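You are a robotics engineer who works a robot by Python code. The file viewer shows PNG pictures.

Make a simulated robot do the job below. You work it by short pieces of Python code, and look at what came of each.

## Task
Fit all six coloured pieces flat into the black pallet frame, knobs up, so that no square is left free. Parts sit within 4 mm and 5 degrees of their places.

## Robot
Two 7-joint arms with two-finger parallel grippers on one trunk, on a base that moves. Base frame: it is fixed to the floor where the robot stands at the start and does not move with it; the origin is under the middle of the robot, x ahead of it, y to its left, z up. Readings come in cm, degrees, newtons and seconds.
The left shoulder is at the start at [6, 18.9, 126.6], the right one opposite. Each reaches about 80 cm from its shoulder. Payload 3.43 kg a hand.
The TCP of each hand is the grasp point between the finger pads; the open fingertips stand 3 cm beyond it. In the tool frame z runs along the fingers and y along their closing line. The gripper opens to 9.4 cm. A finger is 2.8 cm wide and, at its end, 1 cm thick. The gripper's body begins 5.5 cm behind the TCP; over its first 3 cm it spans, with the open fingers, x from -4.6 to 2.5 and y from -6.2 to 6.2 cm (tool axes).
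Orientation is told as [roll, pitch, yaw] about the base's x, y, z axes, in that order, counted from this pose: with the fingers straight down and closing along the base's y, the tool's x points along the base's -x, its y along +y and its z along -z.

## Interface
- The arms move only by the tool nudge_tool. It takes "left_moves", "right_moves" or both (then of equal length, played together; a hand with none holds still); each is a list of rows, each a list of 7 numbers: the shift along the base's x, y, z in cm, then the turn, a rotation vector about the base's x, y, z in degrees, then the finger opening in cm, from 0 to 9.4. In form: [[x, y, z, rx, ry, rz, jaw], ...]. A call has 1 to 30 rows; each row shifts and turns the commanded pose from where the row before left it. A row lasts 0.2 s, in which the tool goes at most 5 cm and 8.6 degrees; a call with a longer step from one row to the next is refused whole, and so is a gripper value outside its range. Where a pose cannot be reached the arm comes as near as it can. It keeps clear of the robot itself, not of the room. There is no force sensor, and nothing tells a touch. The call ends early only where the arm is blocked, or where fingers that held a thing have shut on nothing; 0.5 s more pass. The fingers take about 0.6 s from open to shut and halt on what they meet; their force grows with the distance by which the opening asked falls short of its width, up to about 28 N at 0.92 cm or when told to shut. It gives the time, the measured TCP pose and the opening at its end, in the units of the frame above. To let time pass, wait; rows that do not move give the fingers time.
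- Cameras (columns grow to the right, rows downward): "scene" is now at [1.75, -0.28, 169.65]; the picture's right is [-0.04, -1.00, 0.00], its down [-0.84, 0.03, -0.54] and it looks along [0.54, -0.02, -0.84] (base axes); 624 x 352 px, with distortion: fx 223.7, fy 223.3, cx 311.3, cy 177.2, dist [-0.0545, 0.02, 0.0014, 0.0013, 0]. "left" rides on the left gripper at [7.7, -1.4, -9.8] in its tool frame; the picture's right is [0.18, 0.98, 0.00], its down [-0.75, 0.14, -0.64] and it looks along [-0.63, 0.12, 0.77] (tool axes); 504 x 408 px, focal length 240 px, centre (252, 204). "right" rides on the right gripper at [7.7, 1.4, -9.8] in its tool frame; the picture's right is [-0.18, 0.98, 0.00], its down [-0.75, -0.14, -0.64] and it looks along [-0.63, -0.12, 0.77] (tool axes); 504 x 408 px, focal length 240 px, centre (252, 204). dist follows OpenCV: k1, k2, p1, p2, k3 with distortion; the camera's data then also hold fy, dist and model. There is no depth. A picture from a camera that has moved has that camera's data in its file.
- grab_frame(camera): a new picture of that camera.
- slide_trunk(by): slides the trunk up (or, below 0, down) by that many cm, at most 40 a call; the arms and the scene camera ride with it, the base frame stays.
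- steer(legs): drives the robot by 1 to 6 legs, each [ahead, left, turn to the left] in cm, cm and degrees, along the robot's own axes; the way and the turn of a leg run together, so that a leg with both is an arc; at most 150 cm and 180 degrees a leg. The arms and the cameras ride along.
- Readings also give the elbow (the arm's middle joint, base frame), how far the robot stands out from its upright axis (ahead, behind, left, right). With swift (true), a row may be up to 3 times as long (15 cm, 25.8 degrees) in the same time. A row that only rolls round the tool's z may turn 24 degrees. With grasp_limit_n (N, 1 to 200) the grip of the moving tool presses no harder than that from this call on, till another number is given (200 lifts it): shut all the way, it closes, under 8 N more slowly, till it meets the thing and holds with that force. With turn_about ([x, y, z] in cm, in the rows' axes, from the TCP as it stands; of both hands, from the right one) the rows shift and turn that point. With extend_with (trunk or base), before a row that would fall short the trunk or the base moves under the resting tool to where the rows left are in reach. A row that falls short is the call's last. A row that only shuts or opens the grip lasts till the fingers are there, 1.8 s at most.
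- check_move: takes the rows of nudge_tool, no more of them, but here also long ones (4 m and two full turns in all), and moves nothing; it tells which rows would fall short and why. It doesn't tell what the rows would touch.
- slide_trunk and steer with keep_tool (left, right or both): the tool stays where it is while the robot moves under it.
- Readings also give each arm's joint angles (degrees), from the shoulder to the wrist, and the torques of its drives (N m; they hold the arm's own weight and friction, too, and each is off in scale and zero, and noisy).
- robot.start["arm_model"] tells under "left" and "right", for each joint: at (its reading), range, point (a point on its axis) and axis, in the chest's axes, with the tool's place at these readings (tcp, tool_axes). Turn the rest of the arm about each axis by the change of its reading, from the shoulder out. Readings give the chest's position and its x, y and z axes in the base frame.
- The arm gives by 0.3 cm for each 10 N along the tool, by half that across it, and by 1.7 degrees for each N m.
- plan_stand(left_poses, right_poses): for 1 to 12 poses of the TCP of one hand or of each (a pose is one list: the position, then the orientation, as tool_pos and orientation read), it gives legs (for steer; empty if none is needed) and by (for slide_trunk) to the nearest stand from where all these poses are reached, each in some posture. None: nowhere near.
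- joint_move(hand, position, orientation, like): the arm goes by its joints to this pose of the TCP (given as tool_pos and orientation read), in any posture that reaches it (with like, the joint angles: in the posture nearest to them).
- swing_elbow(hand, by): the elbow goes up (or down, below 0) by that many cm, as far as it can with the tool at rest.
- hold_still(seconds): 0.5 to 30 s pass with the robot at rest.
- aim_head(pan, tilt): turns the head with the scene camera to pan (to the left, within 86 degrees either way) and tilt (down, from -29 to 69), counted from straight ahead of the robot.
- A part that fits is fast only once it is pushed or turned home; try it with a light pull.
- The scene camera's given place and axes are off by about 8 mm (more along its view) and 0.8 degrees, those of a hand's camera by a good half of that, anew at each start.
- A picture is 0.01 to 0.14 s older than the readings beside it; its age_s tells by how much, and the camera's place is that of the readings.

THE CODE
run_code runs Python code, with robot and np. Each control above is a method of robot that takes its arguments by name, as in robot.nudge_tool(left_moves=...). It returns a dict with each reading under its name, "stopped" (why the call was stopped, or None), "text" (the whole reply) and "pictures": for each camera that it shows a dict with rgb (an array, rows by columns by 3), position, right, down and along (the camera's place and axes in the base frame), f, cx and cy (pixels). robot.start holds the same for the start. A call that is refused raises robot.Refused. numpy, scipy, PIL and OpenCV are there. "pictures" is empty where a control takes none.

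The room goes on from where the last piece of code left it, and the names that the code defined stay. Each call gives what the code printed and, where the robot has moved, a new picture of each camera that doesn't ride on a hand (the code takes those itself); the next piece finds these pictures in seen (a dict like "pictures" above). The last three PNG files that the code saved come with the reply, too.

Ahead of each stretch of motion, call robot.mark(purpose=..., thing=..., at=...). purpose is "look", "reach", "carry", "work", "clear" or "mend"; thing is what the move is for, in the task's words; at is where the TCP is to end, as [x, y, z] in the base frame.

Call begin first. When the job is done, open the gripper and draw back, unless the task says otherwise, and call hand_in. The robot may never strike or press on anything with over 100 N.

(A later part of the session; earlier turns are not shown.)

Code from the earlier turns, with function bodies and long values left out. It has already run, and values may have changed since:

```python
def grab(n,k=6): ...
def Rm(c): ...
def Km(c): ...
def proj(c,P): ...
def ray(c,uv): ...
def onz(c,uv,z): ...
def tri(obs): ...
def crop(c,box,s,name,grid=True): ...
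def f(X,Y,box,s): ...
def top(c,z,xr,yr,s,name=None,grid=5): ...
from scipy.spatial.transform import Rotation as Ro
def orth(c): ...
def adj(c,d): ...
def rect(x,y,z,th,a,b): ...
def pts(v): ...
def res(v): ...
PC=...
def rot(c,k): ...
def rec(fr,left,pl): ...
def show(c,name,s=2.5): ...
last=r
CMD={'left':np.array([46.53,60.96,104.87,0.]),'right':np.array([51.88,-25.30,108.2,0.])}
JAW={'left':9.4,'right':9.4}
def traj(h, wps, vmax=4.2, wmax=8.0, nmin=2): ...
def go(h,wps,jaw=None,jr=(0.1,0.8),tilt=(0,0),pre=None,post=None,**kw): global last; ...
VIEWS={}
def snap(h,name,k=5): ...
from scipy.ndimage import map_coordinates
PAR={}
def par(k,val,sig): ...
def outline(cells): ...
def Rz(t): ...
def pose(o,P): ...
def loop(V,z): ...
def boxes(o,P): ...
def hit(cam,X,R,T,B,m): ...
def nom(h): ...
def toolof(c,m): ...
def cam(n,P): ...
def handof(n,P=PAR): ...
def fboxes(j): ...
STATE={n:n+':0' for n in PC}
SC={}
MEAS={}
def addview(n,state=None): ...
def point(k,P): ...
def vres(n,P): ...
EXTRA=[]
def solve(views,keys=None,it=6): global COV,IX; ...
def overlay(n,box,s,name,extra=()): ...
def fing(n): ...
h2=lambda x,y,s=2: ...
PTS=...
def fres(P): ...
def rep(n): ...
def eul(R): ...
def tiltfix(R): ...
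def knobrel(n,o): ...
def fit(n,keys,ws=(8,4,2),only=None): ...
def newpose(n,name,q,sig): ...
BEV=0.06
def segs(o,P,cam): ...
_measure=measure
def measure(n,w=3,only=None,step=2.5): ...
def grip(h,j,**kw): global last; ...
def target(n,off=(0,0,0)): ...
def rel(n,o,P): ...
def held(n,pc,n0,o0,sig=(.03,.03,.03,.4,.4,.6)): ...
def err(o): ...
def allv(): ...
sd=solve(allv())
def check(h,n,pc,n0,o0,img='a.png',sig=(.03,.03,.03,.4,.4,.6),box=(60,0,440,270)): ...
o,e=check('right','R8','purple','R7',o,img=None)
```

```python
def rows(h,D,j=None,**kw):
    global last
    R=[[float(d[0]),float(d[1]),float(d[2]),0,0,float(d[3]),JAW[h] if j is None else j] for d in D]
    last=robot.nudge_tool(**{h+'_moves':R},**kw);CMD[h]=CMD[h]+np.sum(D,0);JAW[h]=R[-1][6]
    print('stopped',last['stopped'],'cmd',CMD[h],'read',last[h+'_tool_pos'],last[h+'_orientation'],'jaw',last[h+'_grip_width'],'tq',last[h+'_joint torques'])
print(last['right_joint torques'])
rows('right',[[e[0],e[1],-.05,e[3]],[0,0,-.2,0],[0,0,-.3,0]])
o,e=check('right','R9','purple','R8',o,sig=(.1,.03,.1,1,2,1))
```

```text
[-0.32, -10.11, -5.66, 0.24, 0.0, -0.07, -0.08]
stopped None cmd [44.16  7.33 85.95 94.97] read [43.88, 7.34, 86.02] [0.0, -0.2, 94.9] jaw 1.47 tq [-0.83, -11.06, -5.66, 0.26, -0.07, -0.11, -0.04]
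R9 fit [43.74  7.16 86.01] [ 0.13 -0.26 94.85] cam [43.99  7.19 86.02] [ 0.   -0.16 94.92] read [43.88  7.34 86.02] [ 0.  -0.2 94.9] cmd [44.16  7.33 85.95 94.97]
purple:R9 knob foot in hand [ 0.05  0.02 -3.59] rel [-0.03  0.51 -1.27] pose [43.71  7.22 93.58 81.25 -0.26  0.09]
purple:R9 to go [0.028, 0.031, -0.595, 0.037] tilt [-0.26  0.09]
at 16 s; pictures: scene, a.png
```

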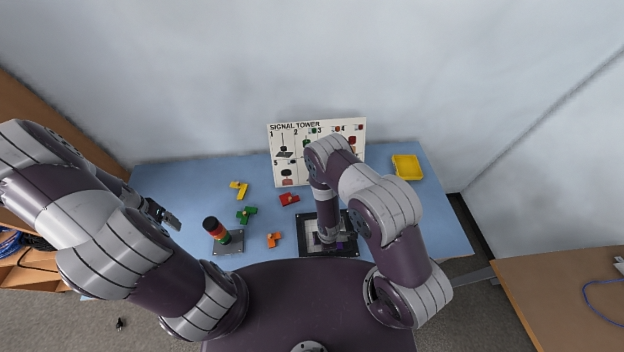

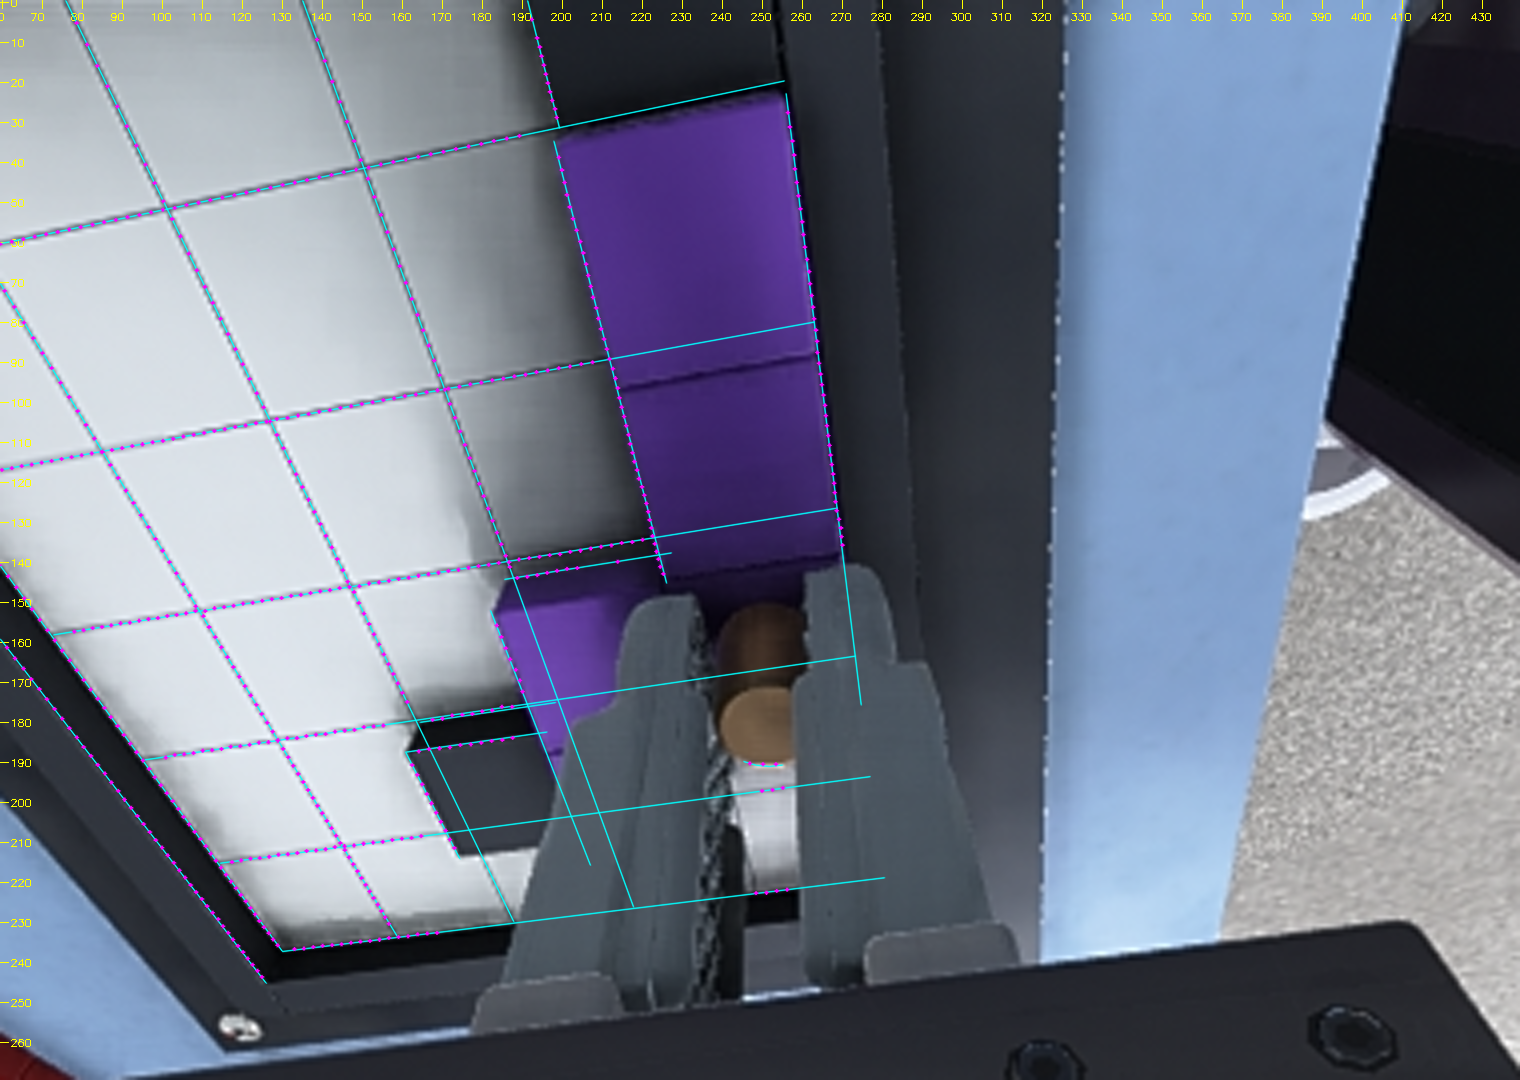

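```python
def seat(h,pc,n,e,img='a.png',j=3.2):
    rows(h,[[e[0],e[1],e[2]*.6,0],[0,0,e[2]*.4,0]])
    robot.mark(purpose='clear',thing=pc+' piece',at=(CMD[h][:3]+[0,0,4]).tolist())
    grip(h,j)
    Tt,at=target(pc);o=pc+':p';par(o,[Tt[0],Tt[1],at],[1,1,5]);STATE[pc]=o
    snap(h,n);addview(n);pl=[x for x in SC[n] if x.endswith(':p')]
    fit(n,['v_'+n,o],only=['pal']+pl,ws=(6,3,2));rep(n);knobrel(n,o);err(o)
    if img:overlay(n,(60,0,440,270),4,img)
seat('right','purple','R10',e)
```

```text
stopped None cmd [44.19  7.36 85.35 94.97] read [43.92, 7.36, 85.47] [-0.1, -0.1, 94.9] jaw 1.47 tq [-0.8, -9.91, -5.12, 0.66, -0.02, -0.05, 0.01]
stopped None [43.89, 7.38, 85.45] [0.0, -0.1, 94.9] jaw 3.2 17.2
R10 fit [43.78  7.26 85.42] [ 0.1  -0.11 94.84] cam [43.99  7.39 85.4 ] [ 0.03 -0.04 94.87] read [43.89  7.38 85.45] [ 0.  -0.1 94.9] cmd [44.19  7.36 85.35 94.97]
purple:p knob foot in hand [-0.14 -0.01 -3.59] rel [-0.11  0.1  -1.34] pose [43.8   7.13 93.5 ]
purple:p to go [-0.064, 0.124, 0.0, 0.119] tilt [-0. -0.]
at 17 s; pictures: scene, a.png
```

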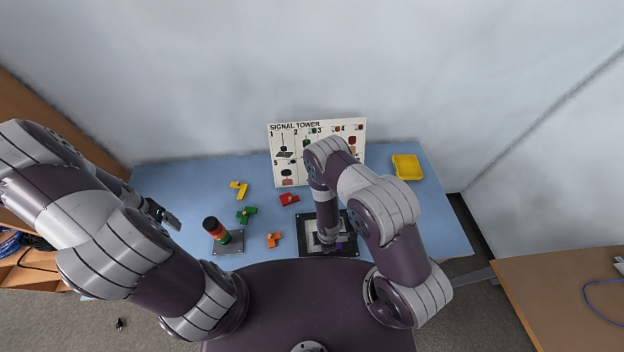

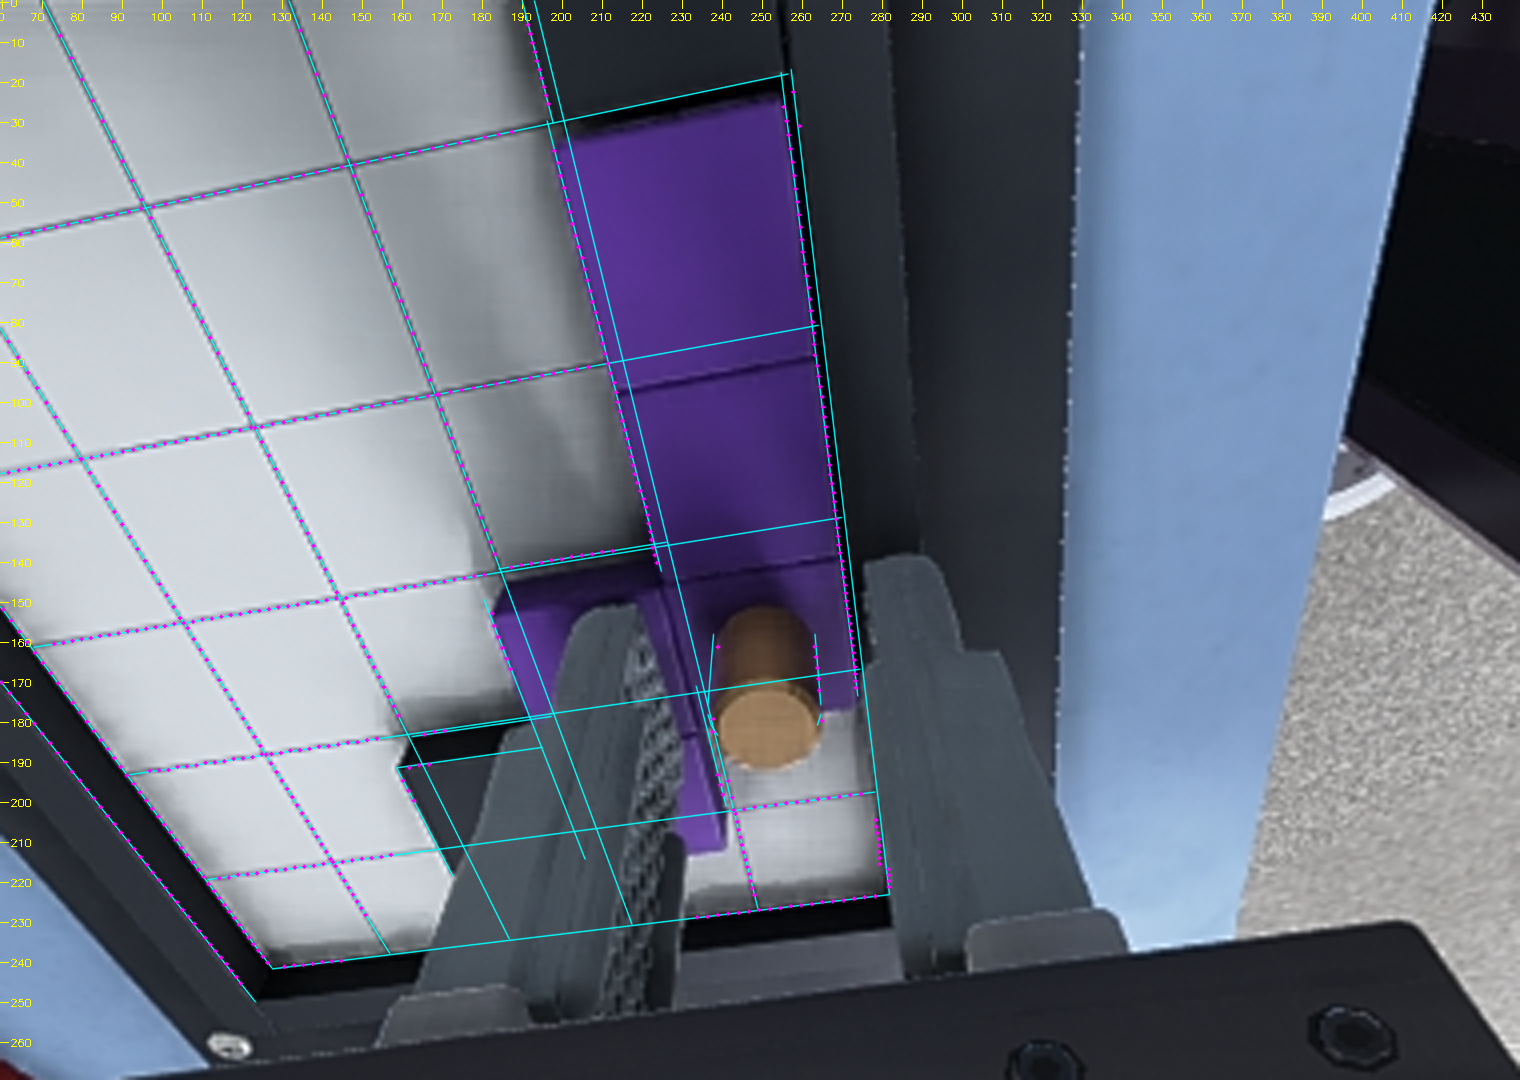

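```python
for a_,b_ in(((236,98.5),(267,124)),((327,92.5),(366,117))): print('sign top',tri([(cam('S0',PAR),a_),(cam('S1',PAR),b_)]))
q=PAR['blue:0'];c0=CMD['right'].copy()
robot.mark(purpose='reach',thing='blue piece',at=[q[0],q[1],84.6])
go('right',[c0+[0,0,3,0],c0+[2.5,-3,6.5,-14],[q[0]-2,q[1]+2.5,91.5,q[2]+12],[q[0]+.2,q[1]+.1,88.3,q[2]]],jaw=4.0,jr=(.2,.3))
snap('right','R11');addview('R11');fit('R11',['v_R11','blue:0'],only=['blue:0']);rep('R11');d=knobrel('R11','blue:0');print(d)
overlay('R11',(60,0,440,270),4,'a.png')
```

```text
sign top (array([ 86.31,  28.1 , 107.52]), [array([-0.2,  0.2]), array([ 0.2, -0.2])])
sign top (array([ 89.91, -12.78, 106.38]), [array([-0.1,  0.3]), array([ 0.2, -0.3])])
19 rows; stopped None cmd [ 66.46 -18.85  88.3  -29.22] read [66.42, -18.83, 88.25] [-0.2, -0.2, -29.3] jaw 4.0 j [19.0, 64.8, 18.8, 70.0, -0.3, 26.3, 10.5] chest [17.26, 14.89, 126.45]
R11 fit [ 66.31 -18.96  88.2 ] [ -0.18   0.04 -29.37] cam [ 66.31 -18.96  88.23] [ -0.18   0.03 -29.37] read [ 66.42 -18.83  88.25] [ -0.2  -0.2 -29.3] cmd [ 66.46 -18.85  88.3  -29.22]
blue:0 knob foot in hand [ 0.33  0.03 -7.18] rel [ 0.18 -0.04 -0.2 ] pose [ 66.6  -19.11 -29.56]
[ 0.29 -0.15 -7.18]
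at 21 s; pictures: scene, a.png
```

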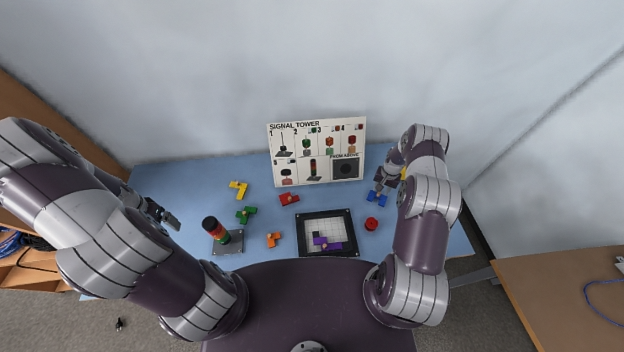

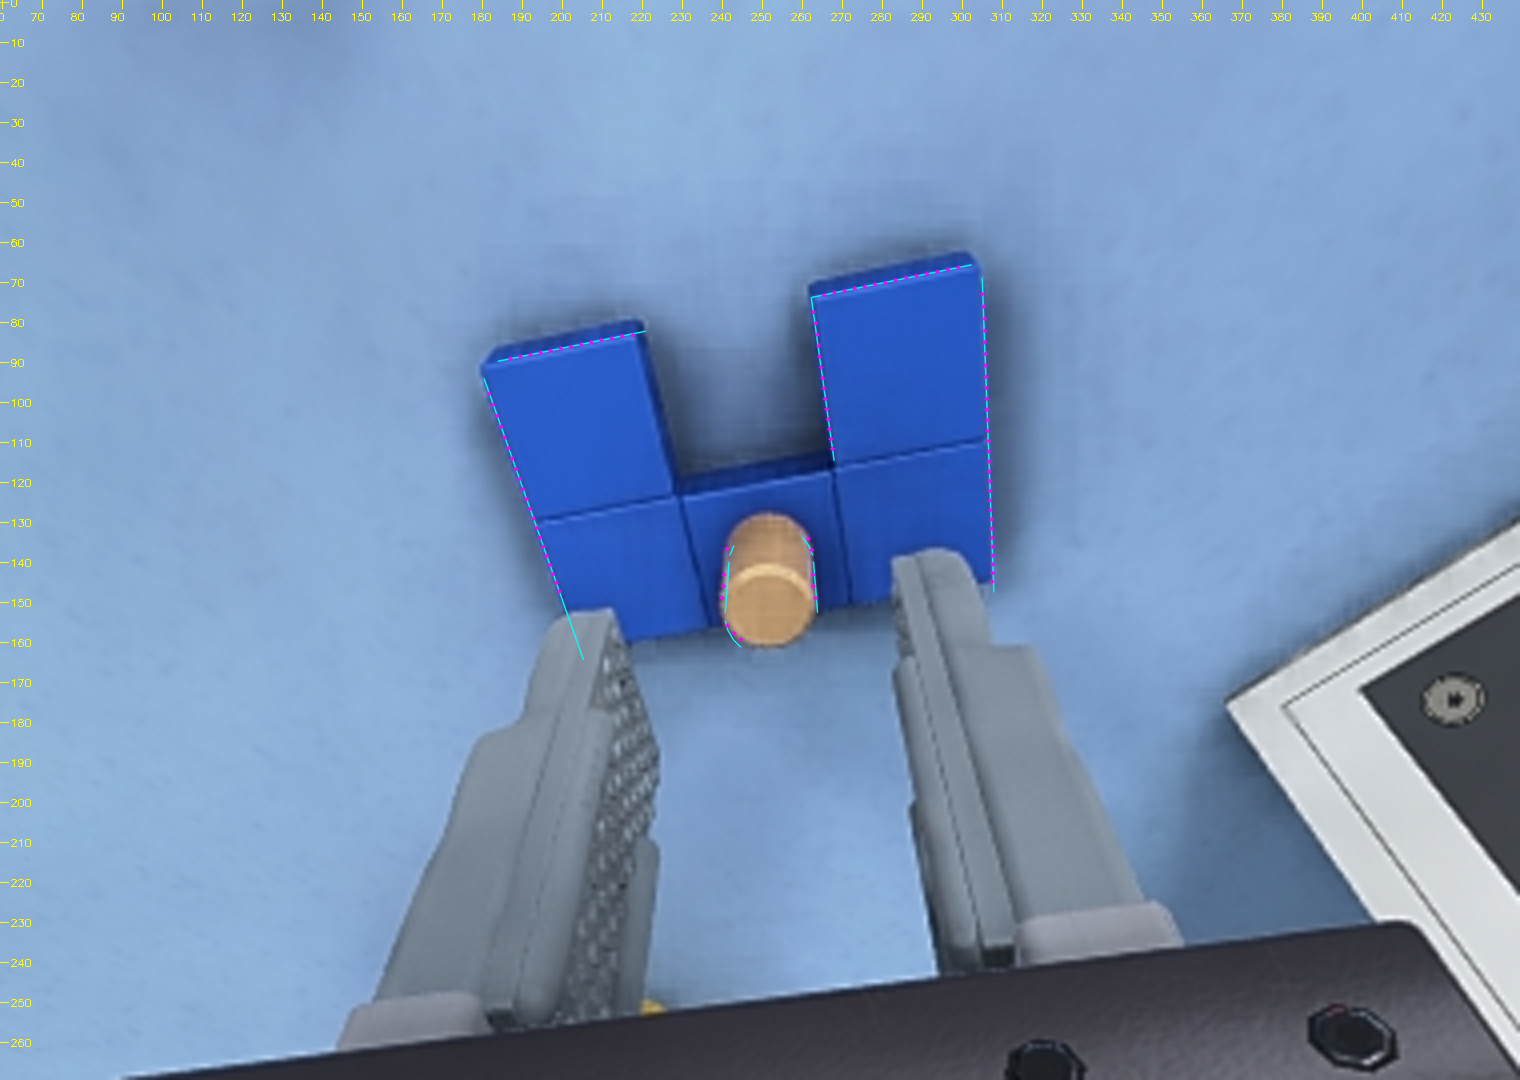

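```python
COL=dict(purple=(105,55,170),blue=(33,80,190),red=(170,25,25),green=(30,135,50),orange=(215,95,22),yellow=(220,185,25),knob=(200,155,110))
def chrom(V): return (V+3)/(V.sum(-1,keepdims=True)+9)
def measure(n,w=3,only=None,step=2.5):
    L=only or SC[n]
    if only is None or n not in MEAS: MEAS[n]={}
    if 'pal' in L:_measure(n,w,['pal'],step)
    c=cam(n,PAR);cp=c['position'];img=VIEWS[n]['rgb'];H,W=img.shape[:2];out=MEAS[n]
    for o in L:
        if o=='pal':continue
        out.pop(o,None);S,K=segs(o,PAR,cp);R,T=pose(o,PAR);I=[];F=[]
        for i,(s_,k) in enumerate(zip(S,K)):
            if (((s_-cp)@c['along'])<2).any():continue
            u=proj(c,s_);Lp=np.linalg.norm(u[1]-u[0])
            if k in('top','bot') and (k=='bot')!=(np.cross(s_[1]-s_[0],R[:,2])@(cp-s_[0])>0):continue
            if k=='arc':fs=[.5]
            else:
                m=min(int((Lp-3)/step),80)
                if m<1:continue
                fs=(1.5+(np.arange(m)+.5)*(Lp-3)/m)/Lp
            I+=[i]*len(fs);F+=list(fs)
        if not I:continue
        I=np.array(I);F=np.array(F);K=np.array(K)[I];X=S[I,0]+(S[I,1]-S[I,0])*F[:,None];kn=(K=='arc')|(K=='sil')
        u=proj(c,X);tg=proj(c,X+(S[I,1]-S[I,0])*.001)-u;tg/=np.linalg.norm(tg,axis=1)[:,None];N=np.c_[-tg[:,1],tg[:,0]]
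        ow=np.where(kn[:,None],(X-T)-np.outer((X-T)@R[:,2],R[:,2]),np.cross(S[I,1]-S[I,0],R[:,2]))
        N*=np.sign(((proj(c,X+ow*.001)-u)*N).sum(1))[:,None]
        ok=(u[:,0]>w+2)&(u[:,0]<W-w-3)&(u[:,1]>w+2)&(u[:,1]<H-w-3);pxs=np.linalg.norm(T-cp)/c['f']
        for o2 in SC[n]:
            B=boxes(o2,PAR);RT=pose(o2,PAR)
            if o2!=o: ok&=~hit(cp,X,*RT,B,.03)
            else: ok&=~hit(cp,X,*RT,B[1:],-.02);ok&=~(hit(cp,X,*RT,B[:1],pxs)&~kn)
        if VIEWS[n]['hand']!='scene': ok&=~hit(cp,X,*handof(n),fboxes(VIEWS[n]['jaw']),.2)
        elif 'mask' in VIEWS[n]: ok&=VIEWS[n]['mask'](u)
        ok&=~hit(cp,X,np.eye(3),np.r_[PAR['tow'][:2],82],[([-2.7,-2.7,0],[2.7,2.7,19])],.1)
        if ok.sum()<4:continue
        I,F,K,u,tg,N,kn=[x[ok] for x in(I,F,K,u,tg,N,kn)];ok=ok[ok]
        ss=np.arange(-w-2,w+2.01,.25);Q=u[:,None]+N[:,None]*ss[None,:,None]
        V=np.mean([np.stack([map_coordinates(img[...,ch],[Q[...,1]+tg[:,1:2]*e,Q[...,0]+tg[:,0:1]*e],order=1,mode='nearest') for ch in range(3)],-1) for e in(-1,0,1)],0)
        ci=chrom(np.where(kn[:,None],COL['knob'],COL[o.split(':')[0]]).astype(float))
        D=np.linalg.norm(chrom(V)-ci[:,None],axis=2);Gc=D[:,12:]-D[:,:-12];s2=ss[6:-6]
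        G=np.linalg.norm(V[:,9:-3]-V[:,3:-9],axis=2)
        j=(Gc*np.exp(-.5*(s2/(w*1.3))**2)).argmax(1);dd=np.zeros(len(j))
        def cen(g_,k,r=3):
            sl=slice(max(0,k-r),k+r+1);ww=np.maximum(g_[sl]-.7*g_[k],0);return (ww*s2[sl]).sum()/ww.sum()
        for q,k in enumerate(j):
            if Gc[q,k]<.05 or k<2 or k>len(s2)-3: ok[q]=False;continue
            d1=cen(Gc[q],k,5);lo=max(1,k-4);hi=min(len(s2)-1,k+5);k2=lo+G[q,lo:hi].argmax()
            dd[q]=.7*cen(G[q],k2)+.3*d1 if (G[q,k2]>25 and G[q,k2]>=max(G[q,k2-1],G[q,k2+1])) else d1
        if ok.sum()>3: out[o]=(I[ok],F[ok],(u+N*dd[:,None])[ok],N[ok])
fit('R11',['v_R11','blue:0'],only=['blue:0'])
fit('R10',['v_R10','purple:p'],only=['pal','purple:p'],ws=(5,3,2))
import time;t0=time.time()
for n in allv(): measure(n,2)
sd=solve(allv(),it=4);print(time.time()-t0)
for k in('dim','pal','blk','m_right'):print(k,np.round(PAR[k],3).tolist(),sd[k])
for x in('purple:R7','purple:R8','purple:R9','purple:p'):err(x)
rep('R11');d=knobrel('R11','blue:0');print(d)
overlay('R11',(140,40,360,200),6,'a.png');overlay('R10',(140,0,360,250),5,'b.png')
```

```text
3.408397674560547
dim [2.8, 0.026, 1.108, 0.809, 2.028, 79.863] [0.01 0.   0.03 0.01 0.04 0.12]
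pal [49.552, 6.274, 3.56, 80.652, 0.961, 0.038] [0.04 0.05 0.1  0.12 0.01 0.  ]
blk [0.057] [0.01]
m_right [0.053, 0.121, 0.022, 0.029, -0.162, -0.228] [0.03 0.06 0.09 0.06 0.08 0.08]
purple:R7 to go [0.141, -0.083, -1.37, 0.387] tilt [-0.82 -0.41]
purple:R8 to go [0.015, 0.096, -1.167, 0.321] tilt [-1.09 -0.52]
purple:R9 to go [0.055, 0.093, -0.679, 0.101] tilt [-1.86 -1.  ]
purple:p to go [-0.065, -0.15, 0.0, 0.131] tilt [-0. -0.]
R11 fit [ 66.28 -18.92  88.23] [ -0.18   0.07 -29.36] cam [ 66.31 -18.96  88.23] [ -0.18   0.03 -29.37] read [ 66.42 -18.83  88.25] [ -0.2  -0.2 -29.3] cmd [ 66.46 -18.85  88.3  -29.22]
blue:0 knob foot in hand [ 0.16  0.02 -7.26] rel [ 0.18 -0.06 -0.22] pose [ 66.41 -19.   -29.58]
[ 0.13 -0.08 -7.26]
at 21 s; pictures: a.png, b.png
```

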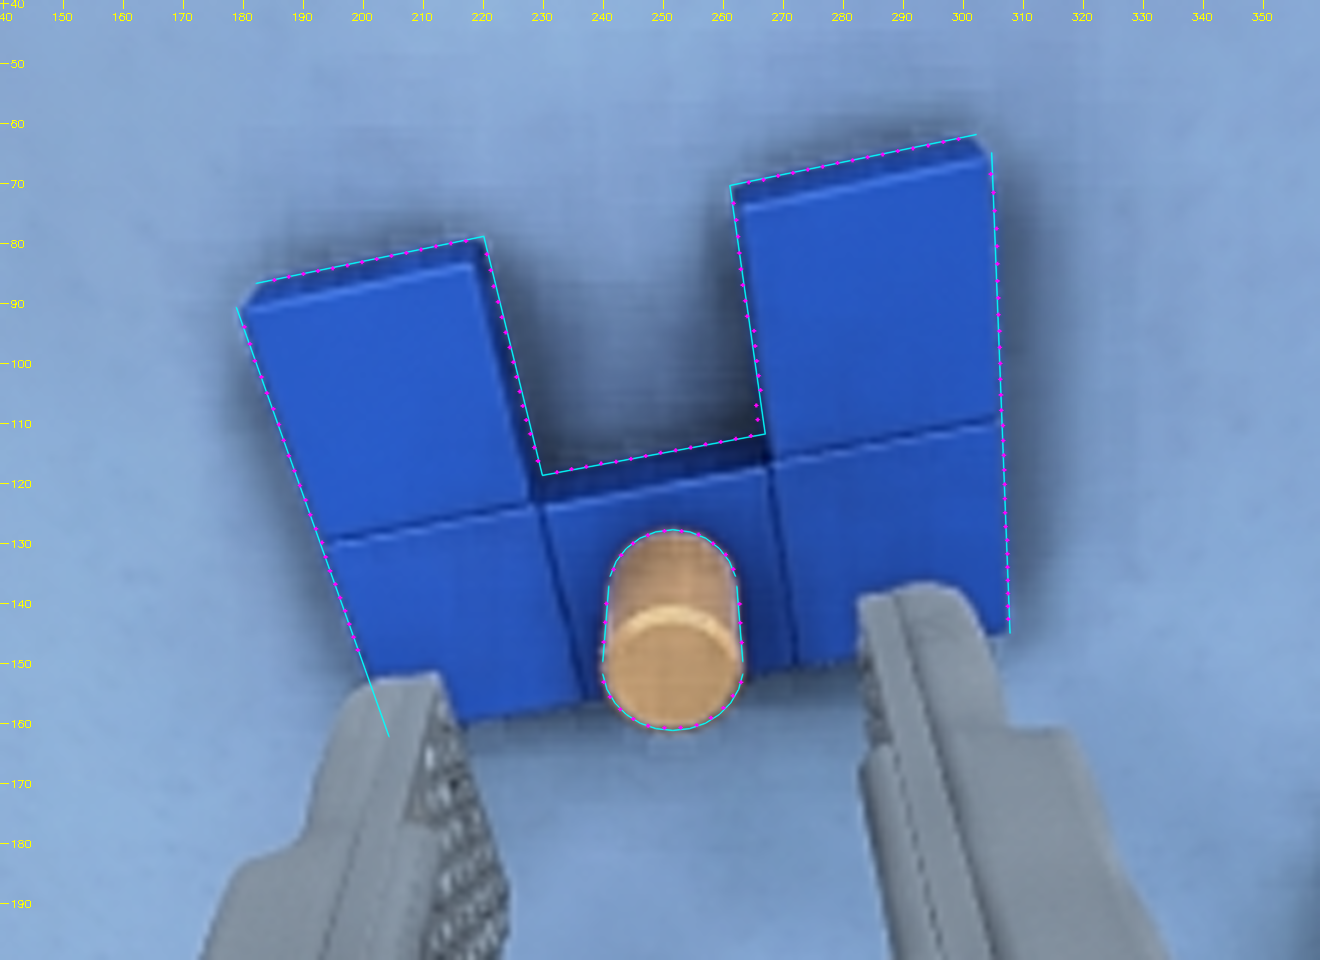

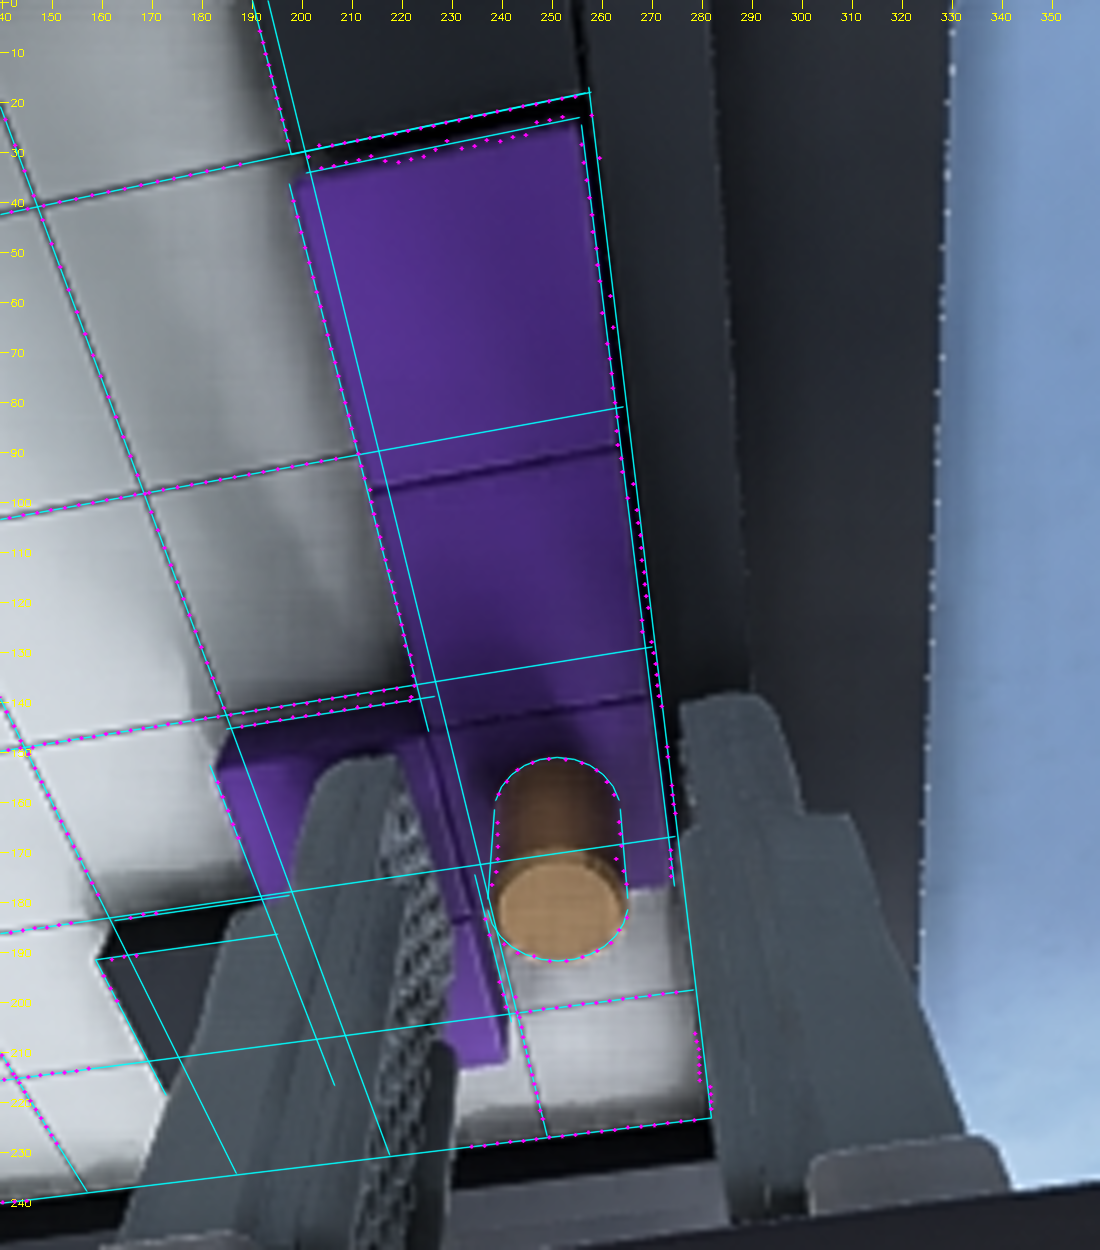

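```python
_segs2=segs
def segs(o,P,cam):
    S,K=_segs2(o,P,cam)
    if o=='pal':return S,K
    a,g,t=P['dim'][:3];R,T=pose(o,P);cs=PC[o.split(':')[0]];G=[];h=a/2-.25
    for c in cs:
        if (c[0]+1,c[1]) in cs:G.append([[(c[0]+.5)*a,c[1]*a+s*h,t-.03] for s in(-1,1)])
        if (c[0],c[1]+1) in cs:G.append([[c[0]*a+s*h,(c[1]+.5)*a,t-.03] for s in(-1,1)])
    return np.concatenate([S,np.array(G)@R.T+T]),K+['grv']*len(G)
def measure(n,w=3,only=None,step=2.5):
    L=only or SC[n];fine=w<=2
    if only is None or n not in MEAS: MEAS[n]={}
    if 'pal' in L:_measure(n,w,['pal'],step)
    c=cam(n,PAR);cp=c['position'];img=VIEWS[n]['rgb'];H,W=img.shape[:2];out=MEAS[n]
    for o in L:
        if o=='pal':continue
        out.pop(o,None);S,K=segs(o,PAR,cp);R,T=pose(o,PAR);I=[];F=[];pxs=np.linalg.norm(T-cp)/c['f']
        for i,(s_,k) in enumerate(zip(S,K)):
            if (((s_-cp)@c['along'])<2).any() or (k=='grv' and (not fine or pxs>.15)):continue
            u=proj(c,s_);Lp=np.linalg.norm(u[1]-u[0])
            if k in('top','bot') and (k=='bot')!=(np.cross(s_[1]-s_[0],R[:,2])@(cp-s_[0])>0):continue
            if k=='arc':fs=[.5]
            else:
                m=min(int((Lp-3)/step),80)
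                if m<1:continue
                fs=(1.5+(np.arange(m)+.5)*(Lp-3)/m)/Lp
            I+=[i]*len(fs);F+=list(fs)
        if not I:continue
        I=np.array(I);F=np.array(F);K=np.array(K)[I];X=S[I,0]+(S[I,1]-S[I,0])*F[:,None];kn=(K=='arc')|(K=='sil')
        u=proj(c,X);tg=proj(c,X+(S[I,1]-S[I,0])*.001)-u;tg/=np.linalg.norm(tg,axis=1)[:,None];N=np.c_[-tg[:,1],tg[:,0]]
        ow=np.where(kn[:,None],(X-T)-np.outer((X-T)@R[:,2],R[:,2]),np.cross(S[I,1]-S[I,0],R[:,2]))
        N*=np.sign(((proj(c,X+ow*.001)-u)*N).sum(1))[:,None]
        ok=(u[:,0]>w+2)&(u[:,0]<W-w-3)&(u[:,1]>w+2)&(u[:,1]<H-w-3);Xv=X+R[:,2]*.04*(K=='grv')[:,None]
        for o2 in SC[n]:
            B=boxes(o2,PAR);RT=pose(o2,PAR)
            if o2!=o: ok&=~hit(cp,Xv,*RT,B,.03)
            else: ok&=~hit(cp,Xv+R[:,2]*BEV*(K=='top')[:,None],*RT,B[1:],-.02);ok&=~(hit(cp,Xv,*RT,B[:1],2*pxs)&~kn)
        if VIEWS[n]['hand']!='scene': ok&=~hit(cp,X,*handof(n),fboxes(VIEWS[n]['jaw']),.2)
        elif 'mask' in VIEWS[n]: ok&=VIEWS[n]['mask'](u)
        ok&=~hit(cp,X,np.eye(3),np.r_[PAR['tow'][:2],82],[([-2.7,-2.7,0],[2.7,2.7,19])],.1)
        if ok.sum()<4:continue
        I,F,K,u,tg,N,kn=[x[ok] for x in(I,F,K,u,tg,N,kn)];ok=ok[ok]
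        ss=np.arange(-w-2,w+2.01,.25);Q=u[:,None]+N[:,None]*ss[None,:,None]
        V=np.mean([np.stack([map_coordinates(img[...,ch],[Q[...,1]+tg[:,1:2]*e,Q[...,0]+tg[:,0:1]*e],order=1,mode='nearest') for ch in range(3)],-1) for e in(-1,0,1)],0)
        ci=chrom(np.where(kn[:,None],COL['knob'],COL[o.split(':')[0]]).astype(float))
        D=np.linalg.norm(chrom(V)-ci[:,None],axis=2);Gc=D[:,12:]-D[:,:-12];s2=ss[6:-6]
        Y=V@np.array([.299,.587,.114]);G=np.abs(Y[:,9:-3]-Y[:,3:-9])
        j=(Gc*np.exp(-.5*(s2/(w*1.3))**2)).argmax(1);dd=np.zeros(len(j))
        def cen(g_,k,r=3):
            sl=slice(max(0,k-r),k+r+1);ww=np.maximum(g_[sl]-.7*g_[k],0);return (ww*s2[sl]).sum()/ww.sum()
        for q,k in enumerate(j):
            if K[q]=='grv':
                b=np.interp(ss,[ss[1],ss[-2]],[Y[q,:3].mean(),Y[q,-3:].mean()]);e=np.abs(Y[q]-b);ww=np.maximum(e-.35*e.max(),0)
                if e.max()<.07*b.mean()+1 or abs(b[0]-b[-1])>e.max(): ok[q]=False;continue
                dd[q]=(ww*ss).sum()/ww.sum();continue
            if Gc[q,k]<.05 or k<2 or k>len(s2)-3: ok[q]=False;continue
            dd[q]=cen(Gc[q],k,5)-.4
            if fine:
                k0=len(s2)//2;k2=k0-5+G[q,k0-5:k0+6].argmax();yo=Y[q,k2+6+5];yi=Y[q,k2+6-5]
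                if G[q,k2]>14 and G[q,k2]>=max(G[q,k2-1],G[q,k2+1]) and abs(yo-yi)>12:
                    dd[q]=cen(G[q],k2)
                    if yo<yi and not kn[q]:
                        if K[q]=='bot' and yo<60: ok[q]=False
                        dd[q]+=.02/pxs
                else: ok[q]=False
        if ok.sum()>3: out[o]=(I[ok],F[ok],(u+N*dd[:,None])[ok],N[ok])
PAR['dim'][1]=.06
for it in range(3):
    for n in allv(): measure(n,2)
    sd=solve(allv(),it=4)
for k in('dim','pal','blk','m_right'):print(k,np.round(PAR[k],3).tolist(),sd[k])
for x in('purple:R7','purple:R8','purple:R9','purple:p'):err(x)
knobrel('R5','purple:c:0');knobrel('R9','purple:R9');knobrel('R10','purple:p')
rep('R11');d=knobrel('R11','blue:0');print(d)
overlay('R11',(140,40,360,200),6,'a.png');overlay('R10',(140,0,360,250),5,'b.png')
```

```text
dim [2.801, 0.04, 1.185, 0.815, 1.971, 79.847] [0.01 0.   0.02 0.01 0.03 0.12]
pal [49.557, 6.289, 3.57, 80.642, 0.962, 0.038] [0.04 0.05 0.1  0.12 0.01 0.  ]
blk [0.057] [0.01]
m_right [0.051, 0.126, 0.035, 0.018, -0.172, -0.221] [0.02 0.06 0.09 0.06 0.08 0.08]
purple:R7 to go [0.155, -0.086, -1.332, 0.038] tilt [-0.03 -0.  ]
purple:R8 to go [0.011, 0.077, -1.113, 0.05] tilt [-0.03  0.01]
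purple:R9 to go [0.027, 0.011, -0.577, 0.027] tilt [-0.32  0.01]
purple:p to go [-0.047, -0.122, 0.0, 0.03] tilt [-0. -0.]
purple:c:0 knob foot in hand [ 0.1   0.03 -3.62] rel [ 0.04 -0.19 -1.21] pose [ 54.4  -42.59 -20.35]
purple:R9 knob foot in hand [ 0.1   0.02 -3.62] rel [-0.05  0.53 -1.33] pose [43.85  7.33 93.54 81.22 -0.32  0.01]
purple:p knob foot in hand [ 0.13 -0.01 -3.59] rel [-0.04  0.08 -1.35] pose [43.93  7.46 93.54]
R11 fit [ 66.27 -18.94  88.25] [ -0.19   0.07 -29.37] cam [ 66.31 -18.96  88.23] [ -0.18   0.03 -29.37] read [ 66.42 -18.83  88.25] [ -0.2  -0.2 -29.3] cmd [ 66.46 -18.85  88.3  -29.22]
blue:0 knob foot in hand [ 0.16  0.02 -7.21] rel [ 0.19 -0.07 -0.24] pose [ 66.39 -19.01 -29.61]
[ 0.13 -0.07 -7.21]
at 21 s; pictures: a.png, b.png
```

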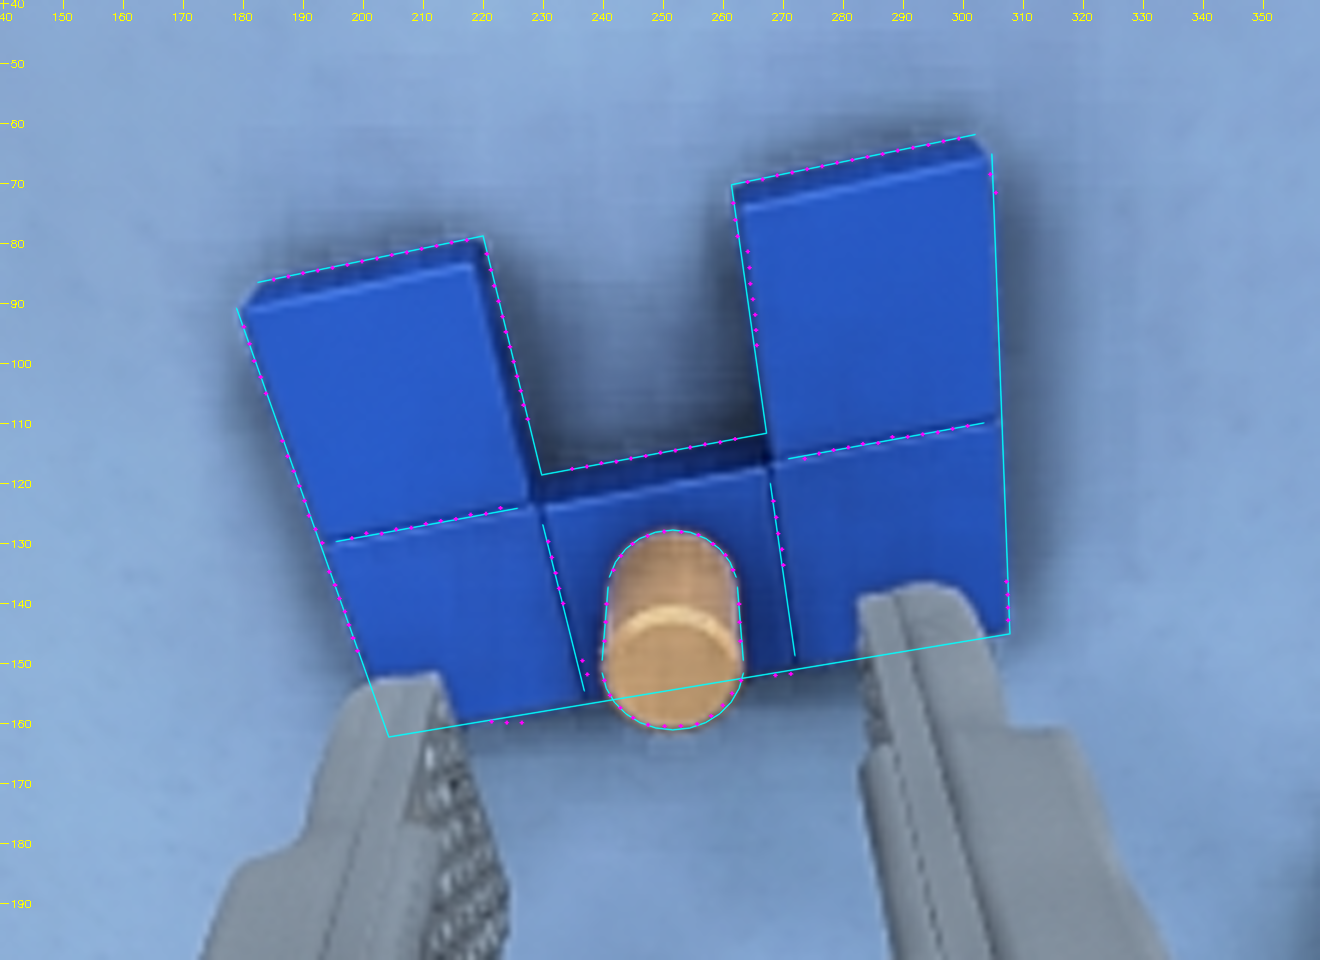

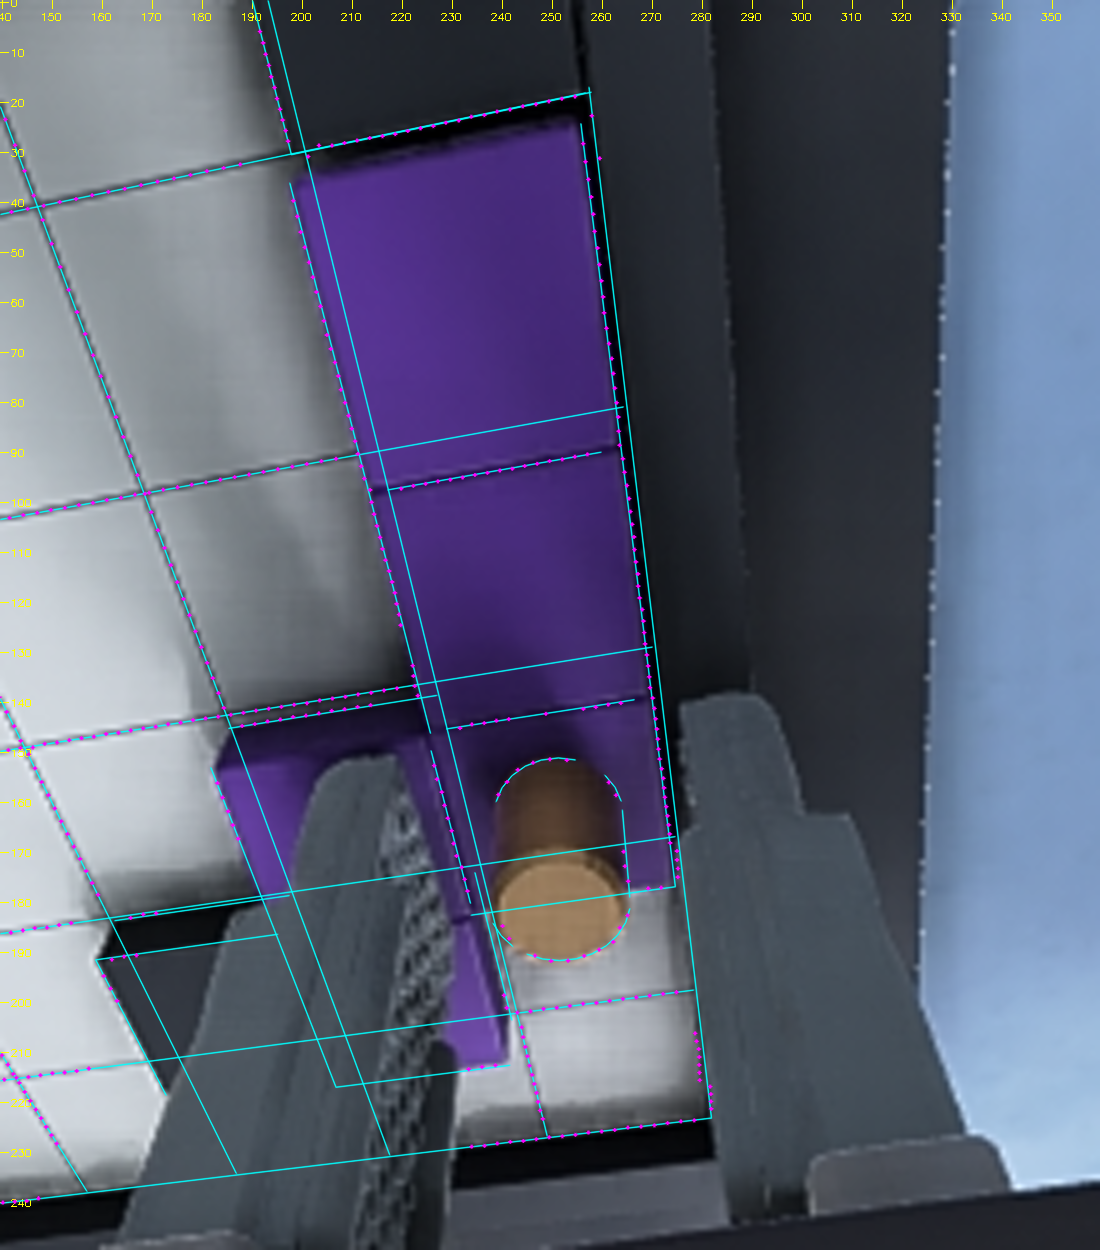

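```python
def descend(h,n,n2,pc,gap=3.6):
    o=STATE[pc];d=knobrel(n,o)
    tgt=CMD[h]+[d[0],d[1],d[2]+gap,0]
    go(h,[tgt],vmax=1.4)
    snap(h,n2);addview(n2);o2=pc+':b:0';newpose(n2,o2,PAR[o],[2,2,10]);fit(n2,['v_'+n2,o2],only=[o2]);rep(n2);knobrel(n2,o2)
    return rel(n2,o2,PAR)[1]
def close(h,n,pc,img='a.png'):
    grip(h,0,grasp_limit_n=20)
    snap(h,n);addview(n);o=pc+':c:0';newpose(n,o,PAR[pc+':b:0'],[2,2,10])
    fit(n,['v_'+n,o],only=[o],ws=(8,4,2,2));rep(n);knobrel(n,o);overlay(n,(110,0,400,260),4,img);return o
d=descend('right','R11','R12','blue')
if abs(d[1])<.25 and abs(d[0])<.4: o=close('right','R13','blue')
else: overlay('R12',(110,0,400,260),4,'a.png')
```

```text
blue:0 knob foot in hand [ 0.16  0.02 -7.21] rel [ 0.19 -0.07 -0.24] pose [ 66.39 -19.01 -29.61]
5 rows; stopped None cmd [ 66.59 -18.93  84.69 -29.22] read [66.39, -18.97, 84.7] [-0.2, -0.2, -29.3] jaw 4.0 j [19.1, 71.3, 18.2, 64.8, -0.3, 25.5, 10.4] chest [17.26, 14.89, 126.44]
R12 fit [ 66.41 -18.85  84.72] [ -0.15  -0.11 -29.22] cam [ 66.41 -18.85  84.67] [ -0.13  -0.08 -29.22] read [ 66.39 -18.97  84.7 ] [ -0.2  -0.2 -29.3] cmd [ 66.59 -18.93  84.69 -29.22]
blue:b:0 knob foot in hand [ 0.02  0.04 -3.68] rel [ 0.15  0.11 -0.26] pose [ 66.45 -18.84 -29.48]
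stopped None [66.47, -19.07, 84.7] [-0.2, 0.2, -29.3] jaw 1.48 24.1
R13 fit [ 66.44 -19.13  84.6 ] [ -0.21   0.11 -29.29] cam [ 66.43 -19.13  84.53] [ -0.21   0.14 -29.29] read [ 66.47 -19.07  84.7 ] [ -0.2   0.2 -29.3] cmd [ 66.59 -18.93  84.69 -29.22]
blue:c:0 knob foot in hand [ 0.07  0.   -3.57] rel [ 0.21 -0.11 -0.19] pose [ 66.49 -19.17 -29.49]
at 24 s; pictures: scene, a.png
```

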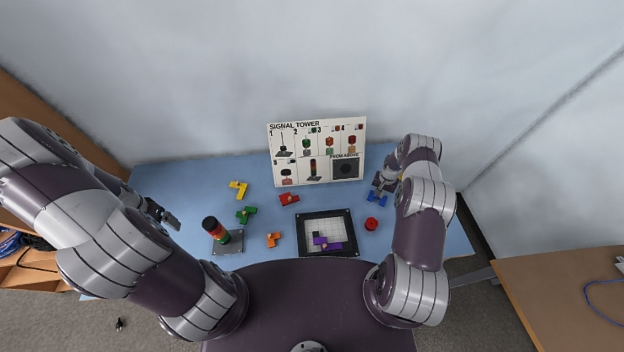

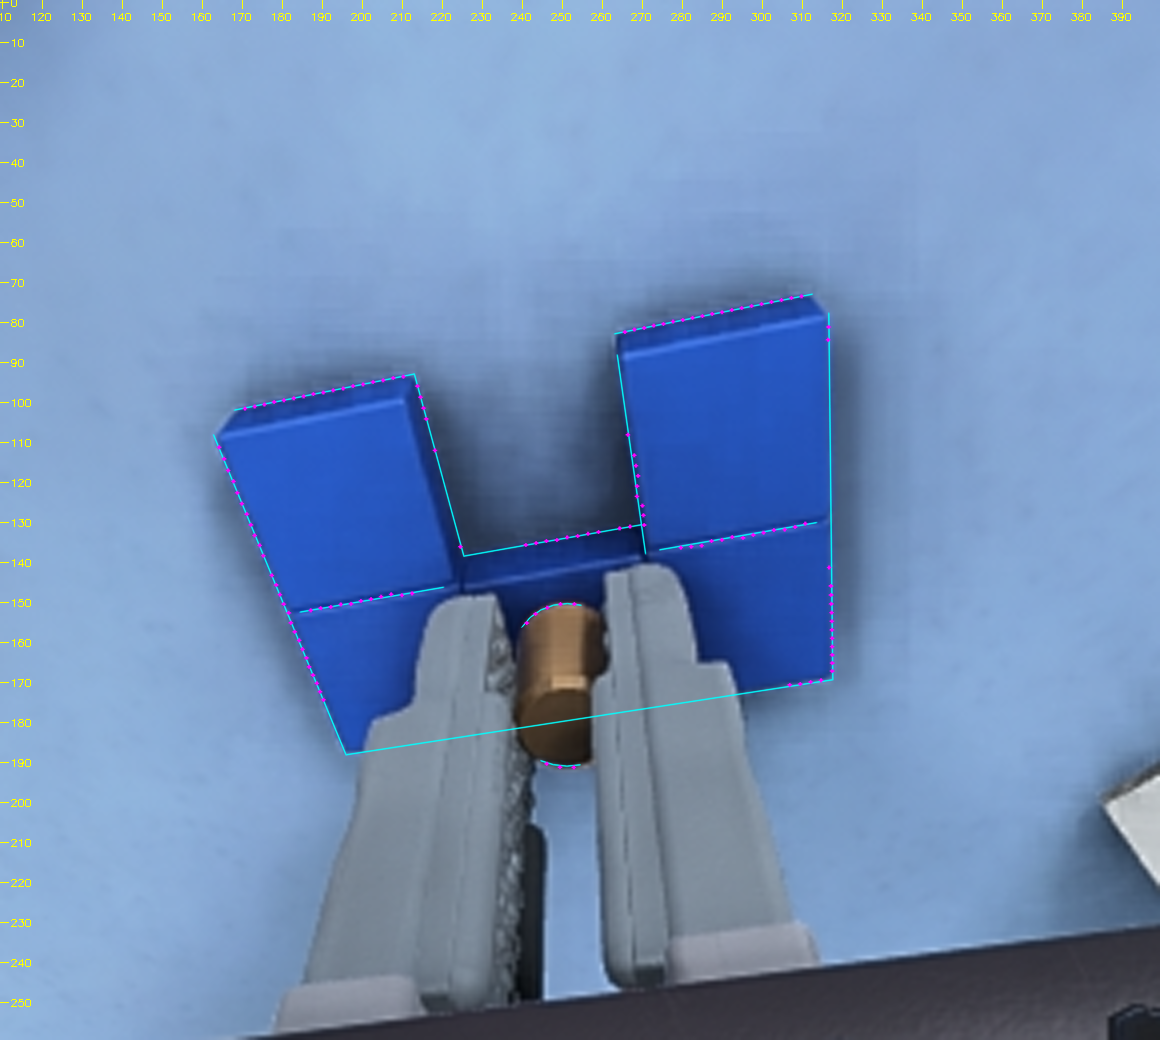

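```python
def tie(n0,o0,n,o,sig):
    def fn(P):
        A,a=rel(n0,o0,P);B,b=rel(n,o,P);return np.r_[b-a,np.degrees(Ro.from_matrix(A.T@B).as_rotvec())]/sig
    EXTRA.append(({o,o0,'v_'+n,'v_'+n0,'dim','m_'+VIEWS[n]['hand']},fn))
def zread(n):
    EXTRA.append(({'v_'+n,'m_'+VIEWS[n]['hand']},lambda P:(handof(n,P)[1][2:]-VIEWS[n]['tp'][2])/.07))
tie('R12','blue:b:0','R13','blue:c:0',(.1,.5,.02,.3,.3,3));zread('R12');zread('R13')
solve(['R12','R13'],['v_R12','v_R13','blue:b:0','blue:c:0']);knobrel('R13','blue:c:0');rep('R9')
def hovergoal(n,o,hz,off):
    Tt,at=target(o.split(':')[0]);Rr,Tr=rel(n,o,PAR);yaw=at-eul(Rr)[2];yaw=(yaw+180)%360-180
    return np.r_[Tt+[0,0,hz]-Rz(yaw)@Tr+off,yaw]
G=hovergoal('R13','blue:c:0',2.0,[.2,.05,-.05]);print(G)
robot.mark(purpose='carry',thing='blue piece',at=(G[:3]-[0,0,2]).tolist())
c0=CMD['right'].copy()
go('right',[c0+[0,0,2.5,0],c0+[-2,2,5.8,10],G+[1,-2.5,3.2,-10],G+[0,0,.7,0],G])
o,e=check('right','R14','blue','R13','blue:c:0')
```

```text
blue:c:0 knob foot in hand [ 0.09 -0.   -3.61] rel [ 0.2  -0.06 -0.17] pose [ 66.51 -19.19 -29.47]
R9 fit [43.89  7.22 86.02] [ 0.07 -0.21 94.88] cam [43.99  7.19 86.02] [ 0.   -0.16 94.92] read [43.88  7.34 86.02] [ 0.  -0.2 94.9] cmd [44.16  7.33 85.95 94.97]
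[52.47  7.82 87.39 93.74]
19 rows; stopped None cmd [52.47  7.82 87.39 93.74] read [52.28, 7.76, 87.62] [0.0, 0.0, 93.8] jaw 1.48 j [-21.7, 47.2, 37.2, 95.5, -6.3, -0.1, -65.8] chest [17.05, 15.01, 126.23]
R14 fit [52.26  7.66 87.48] [-0.15 -0.02 93.76] cam [52.19  7.62 87.4 ] [-0.11 -0.   93.77] read [52.28  7.76 87.62] [ 0.   0.  93.8] cmd [52.47  7.82 87.39 93.74]
blue:R14 knob foot in hand [ 0.08 -0.   -3.58] rel [ 0.25  0.17 -0.16] pose [52.27  7.74 93.6  82.71 -0.15  0.09]
blue:R14 to go [-0.001, 0.116, -2.071, -0.03] tilt [-0.15  0.09]
at 28 s; pictures: scene, a.png
```

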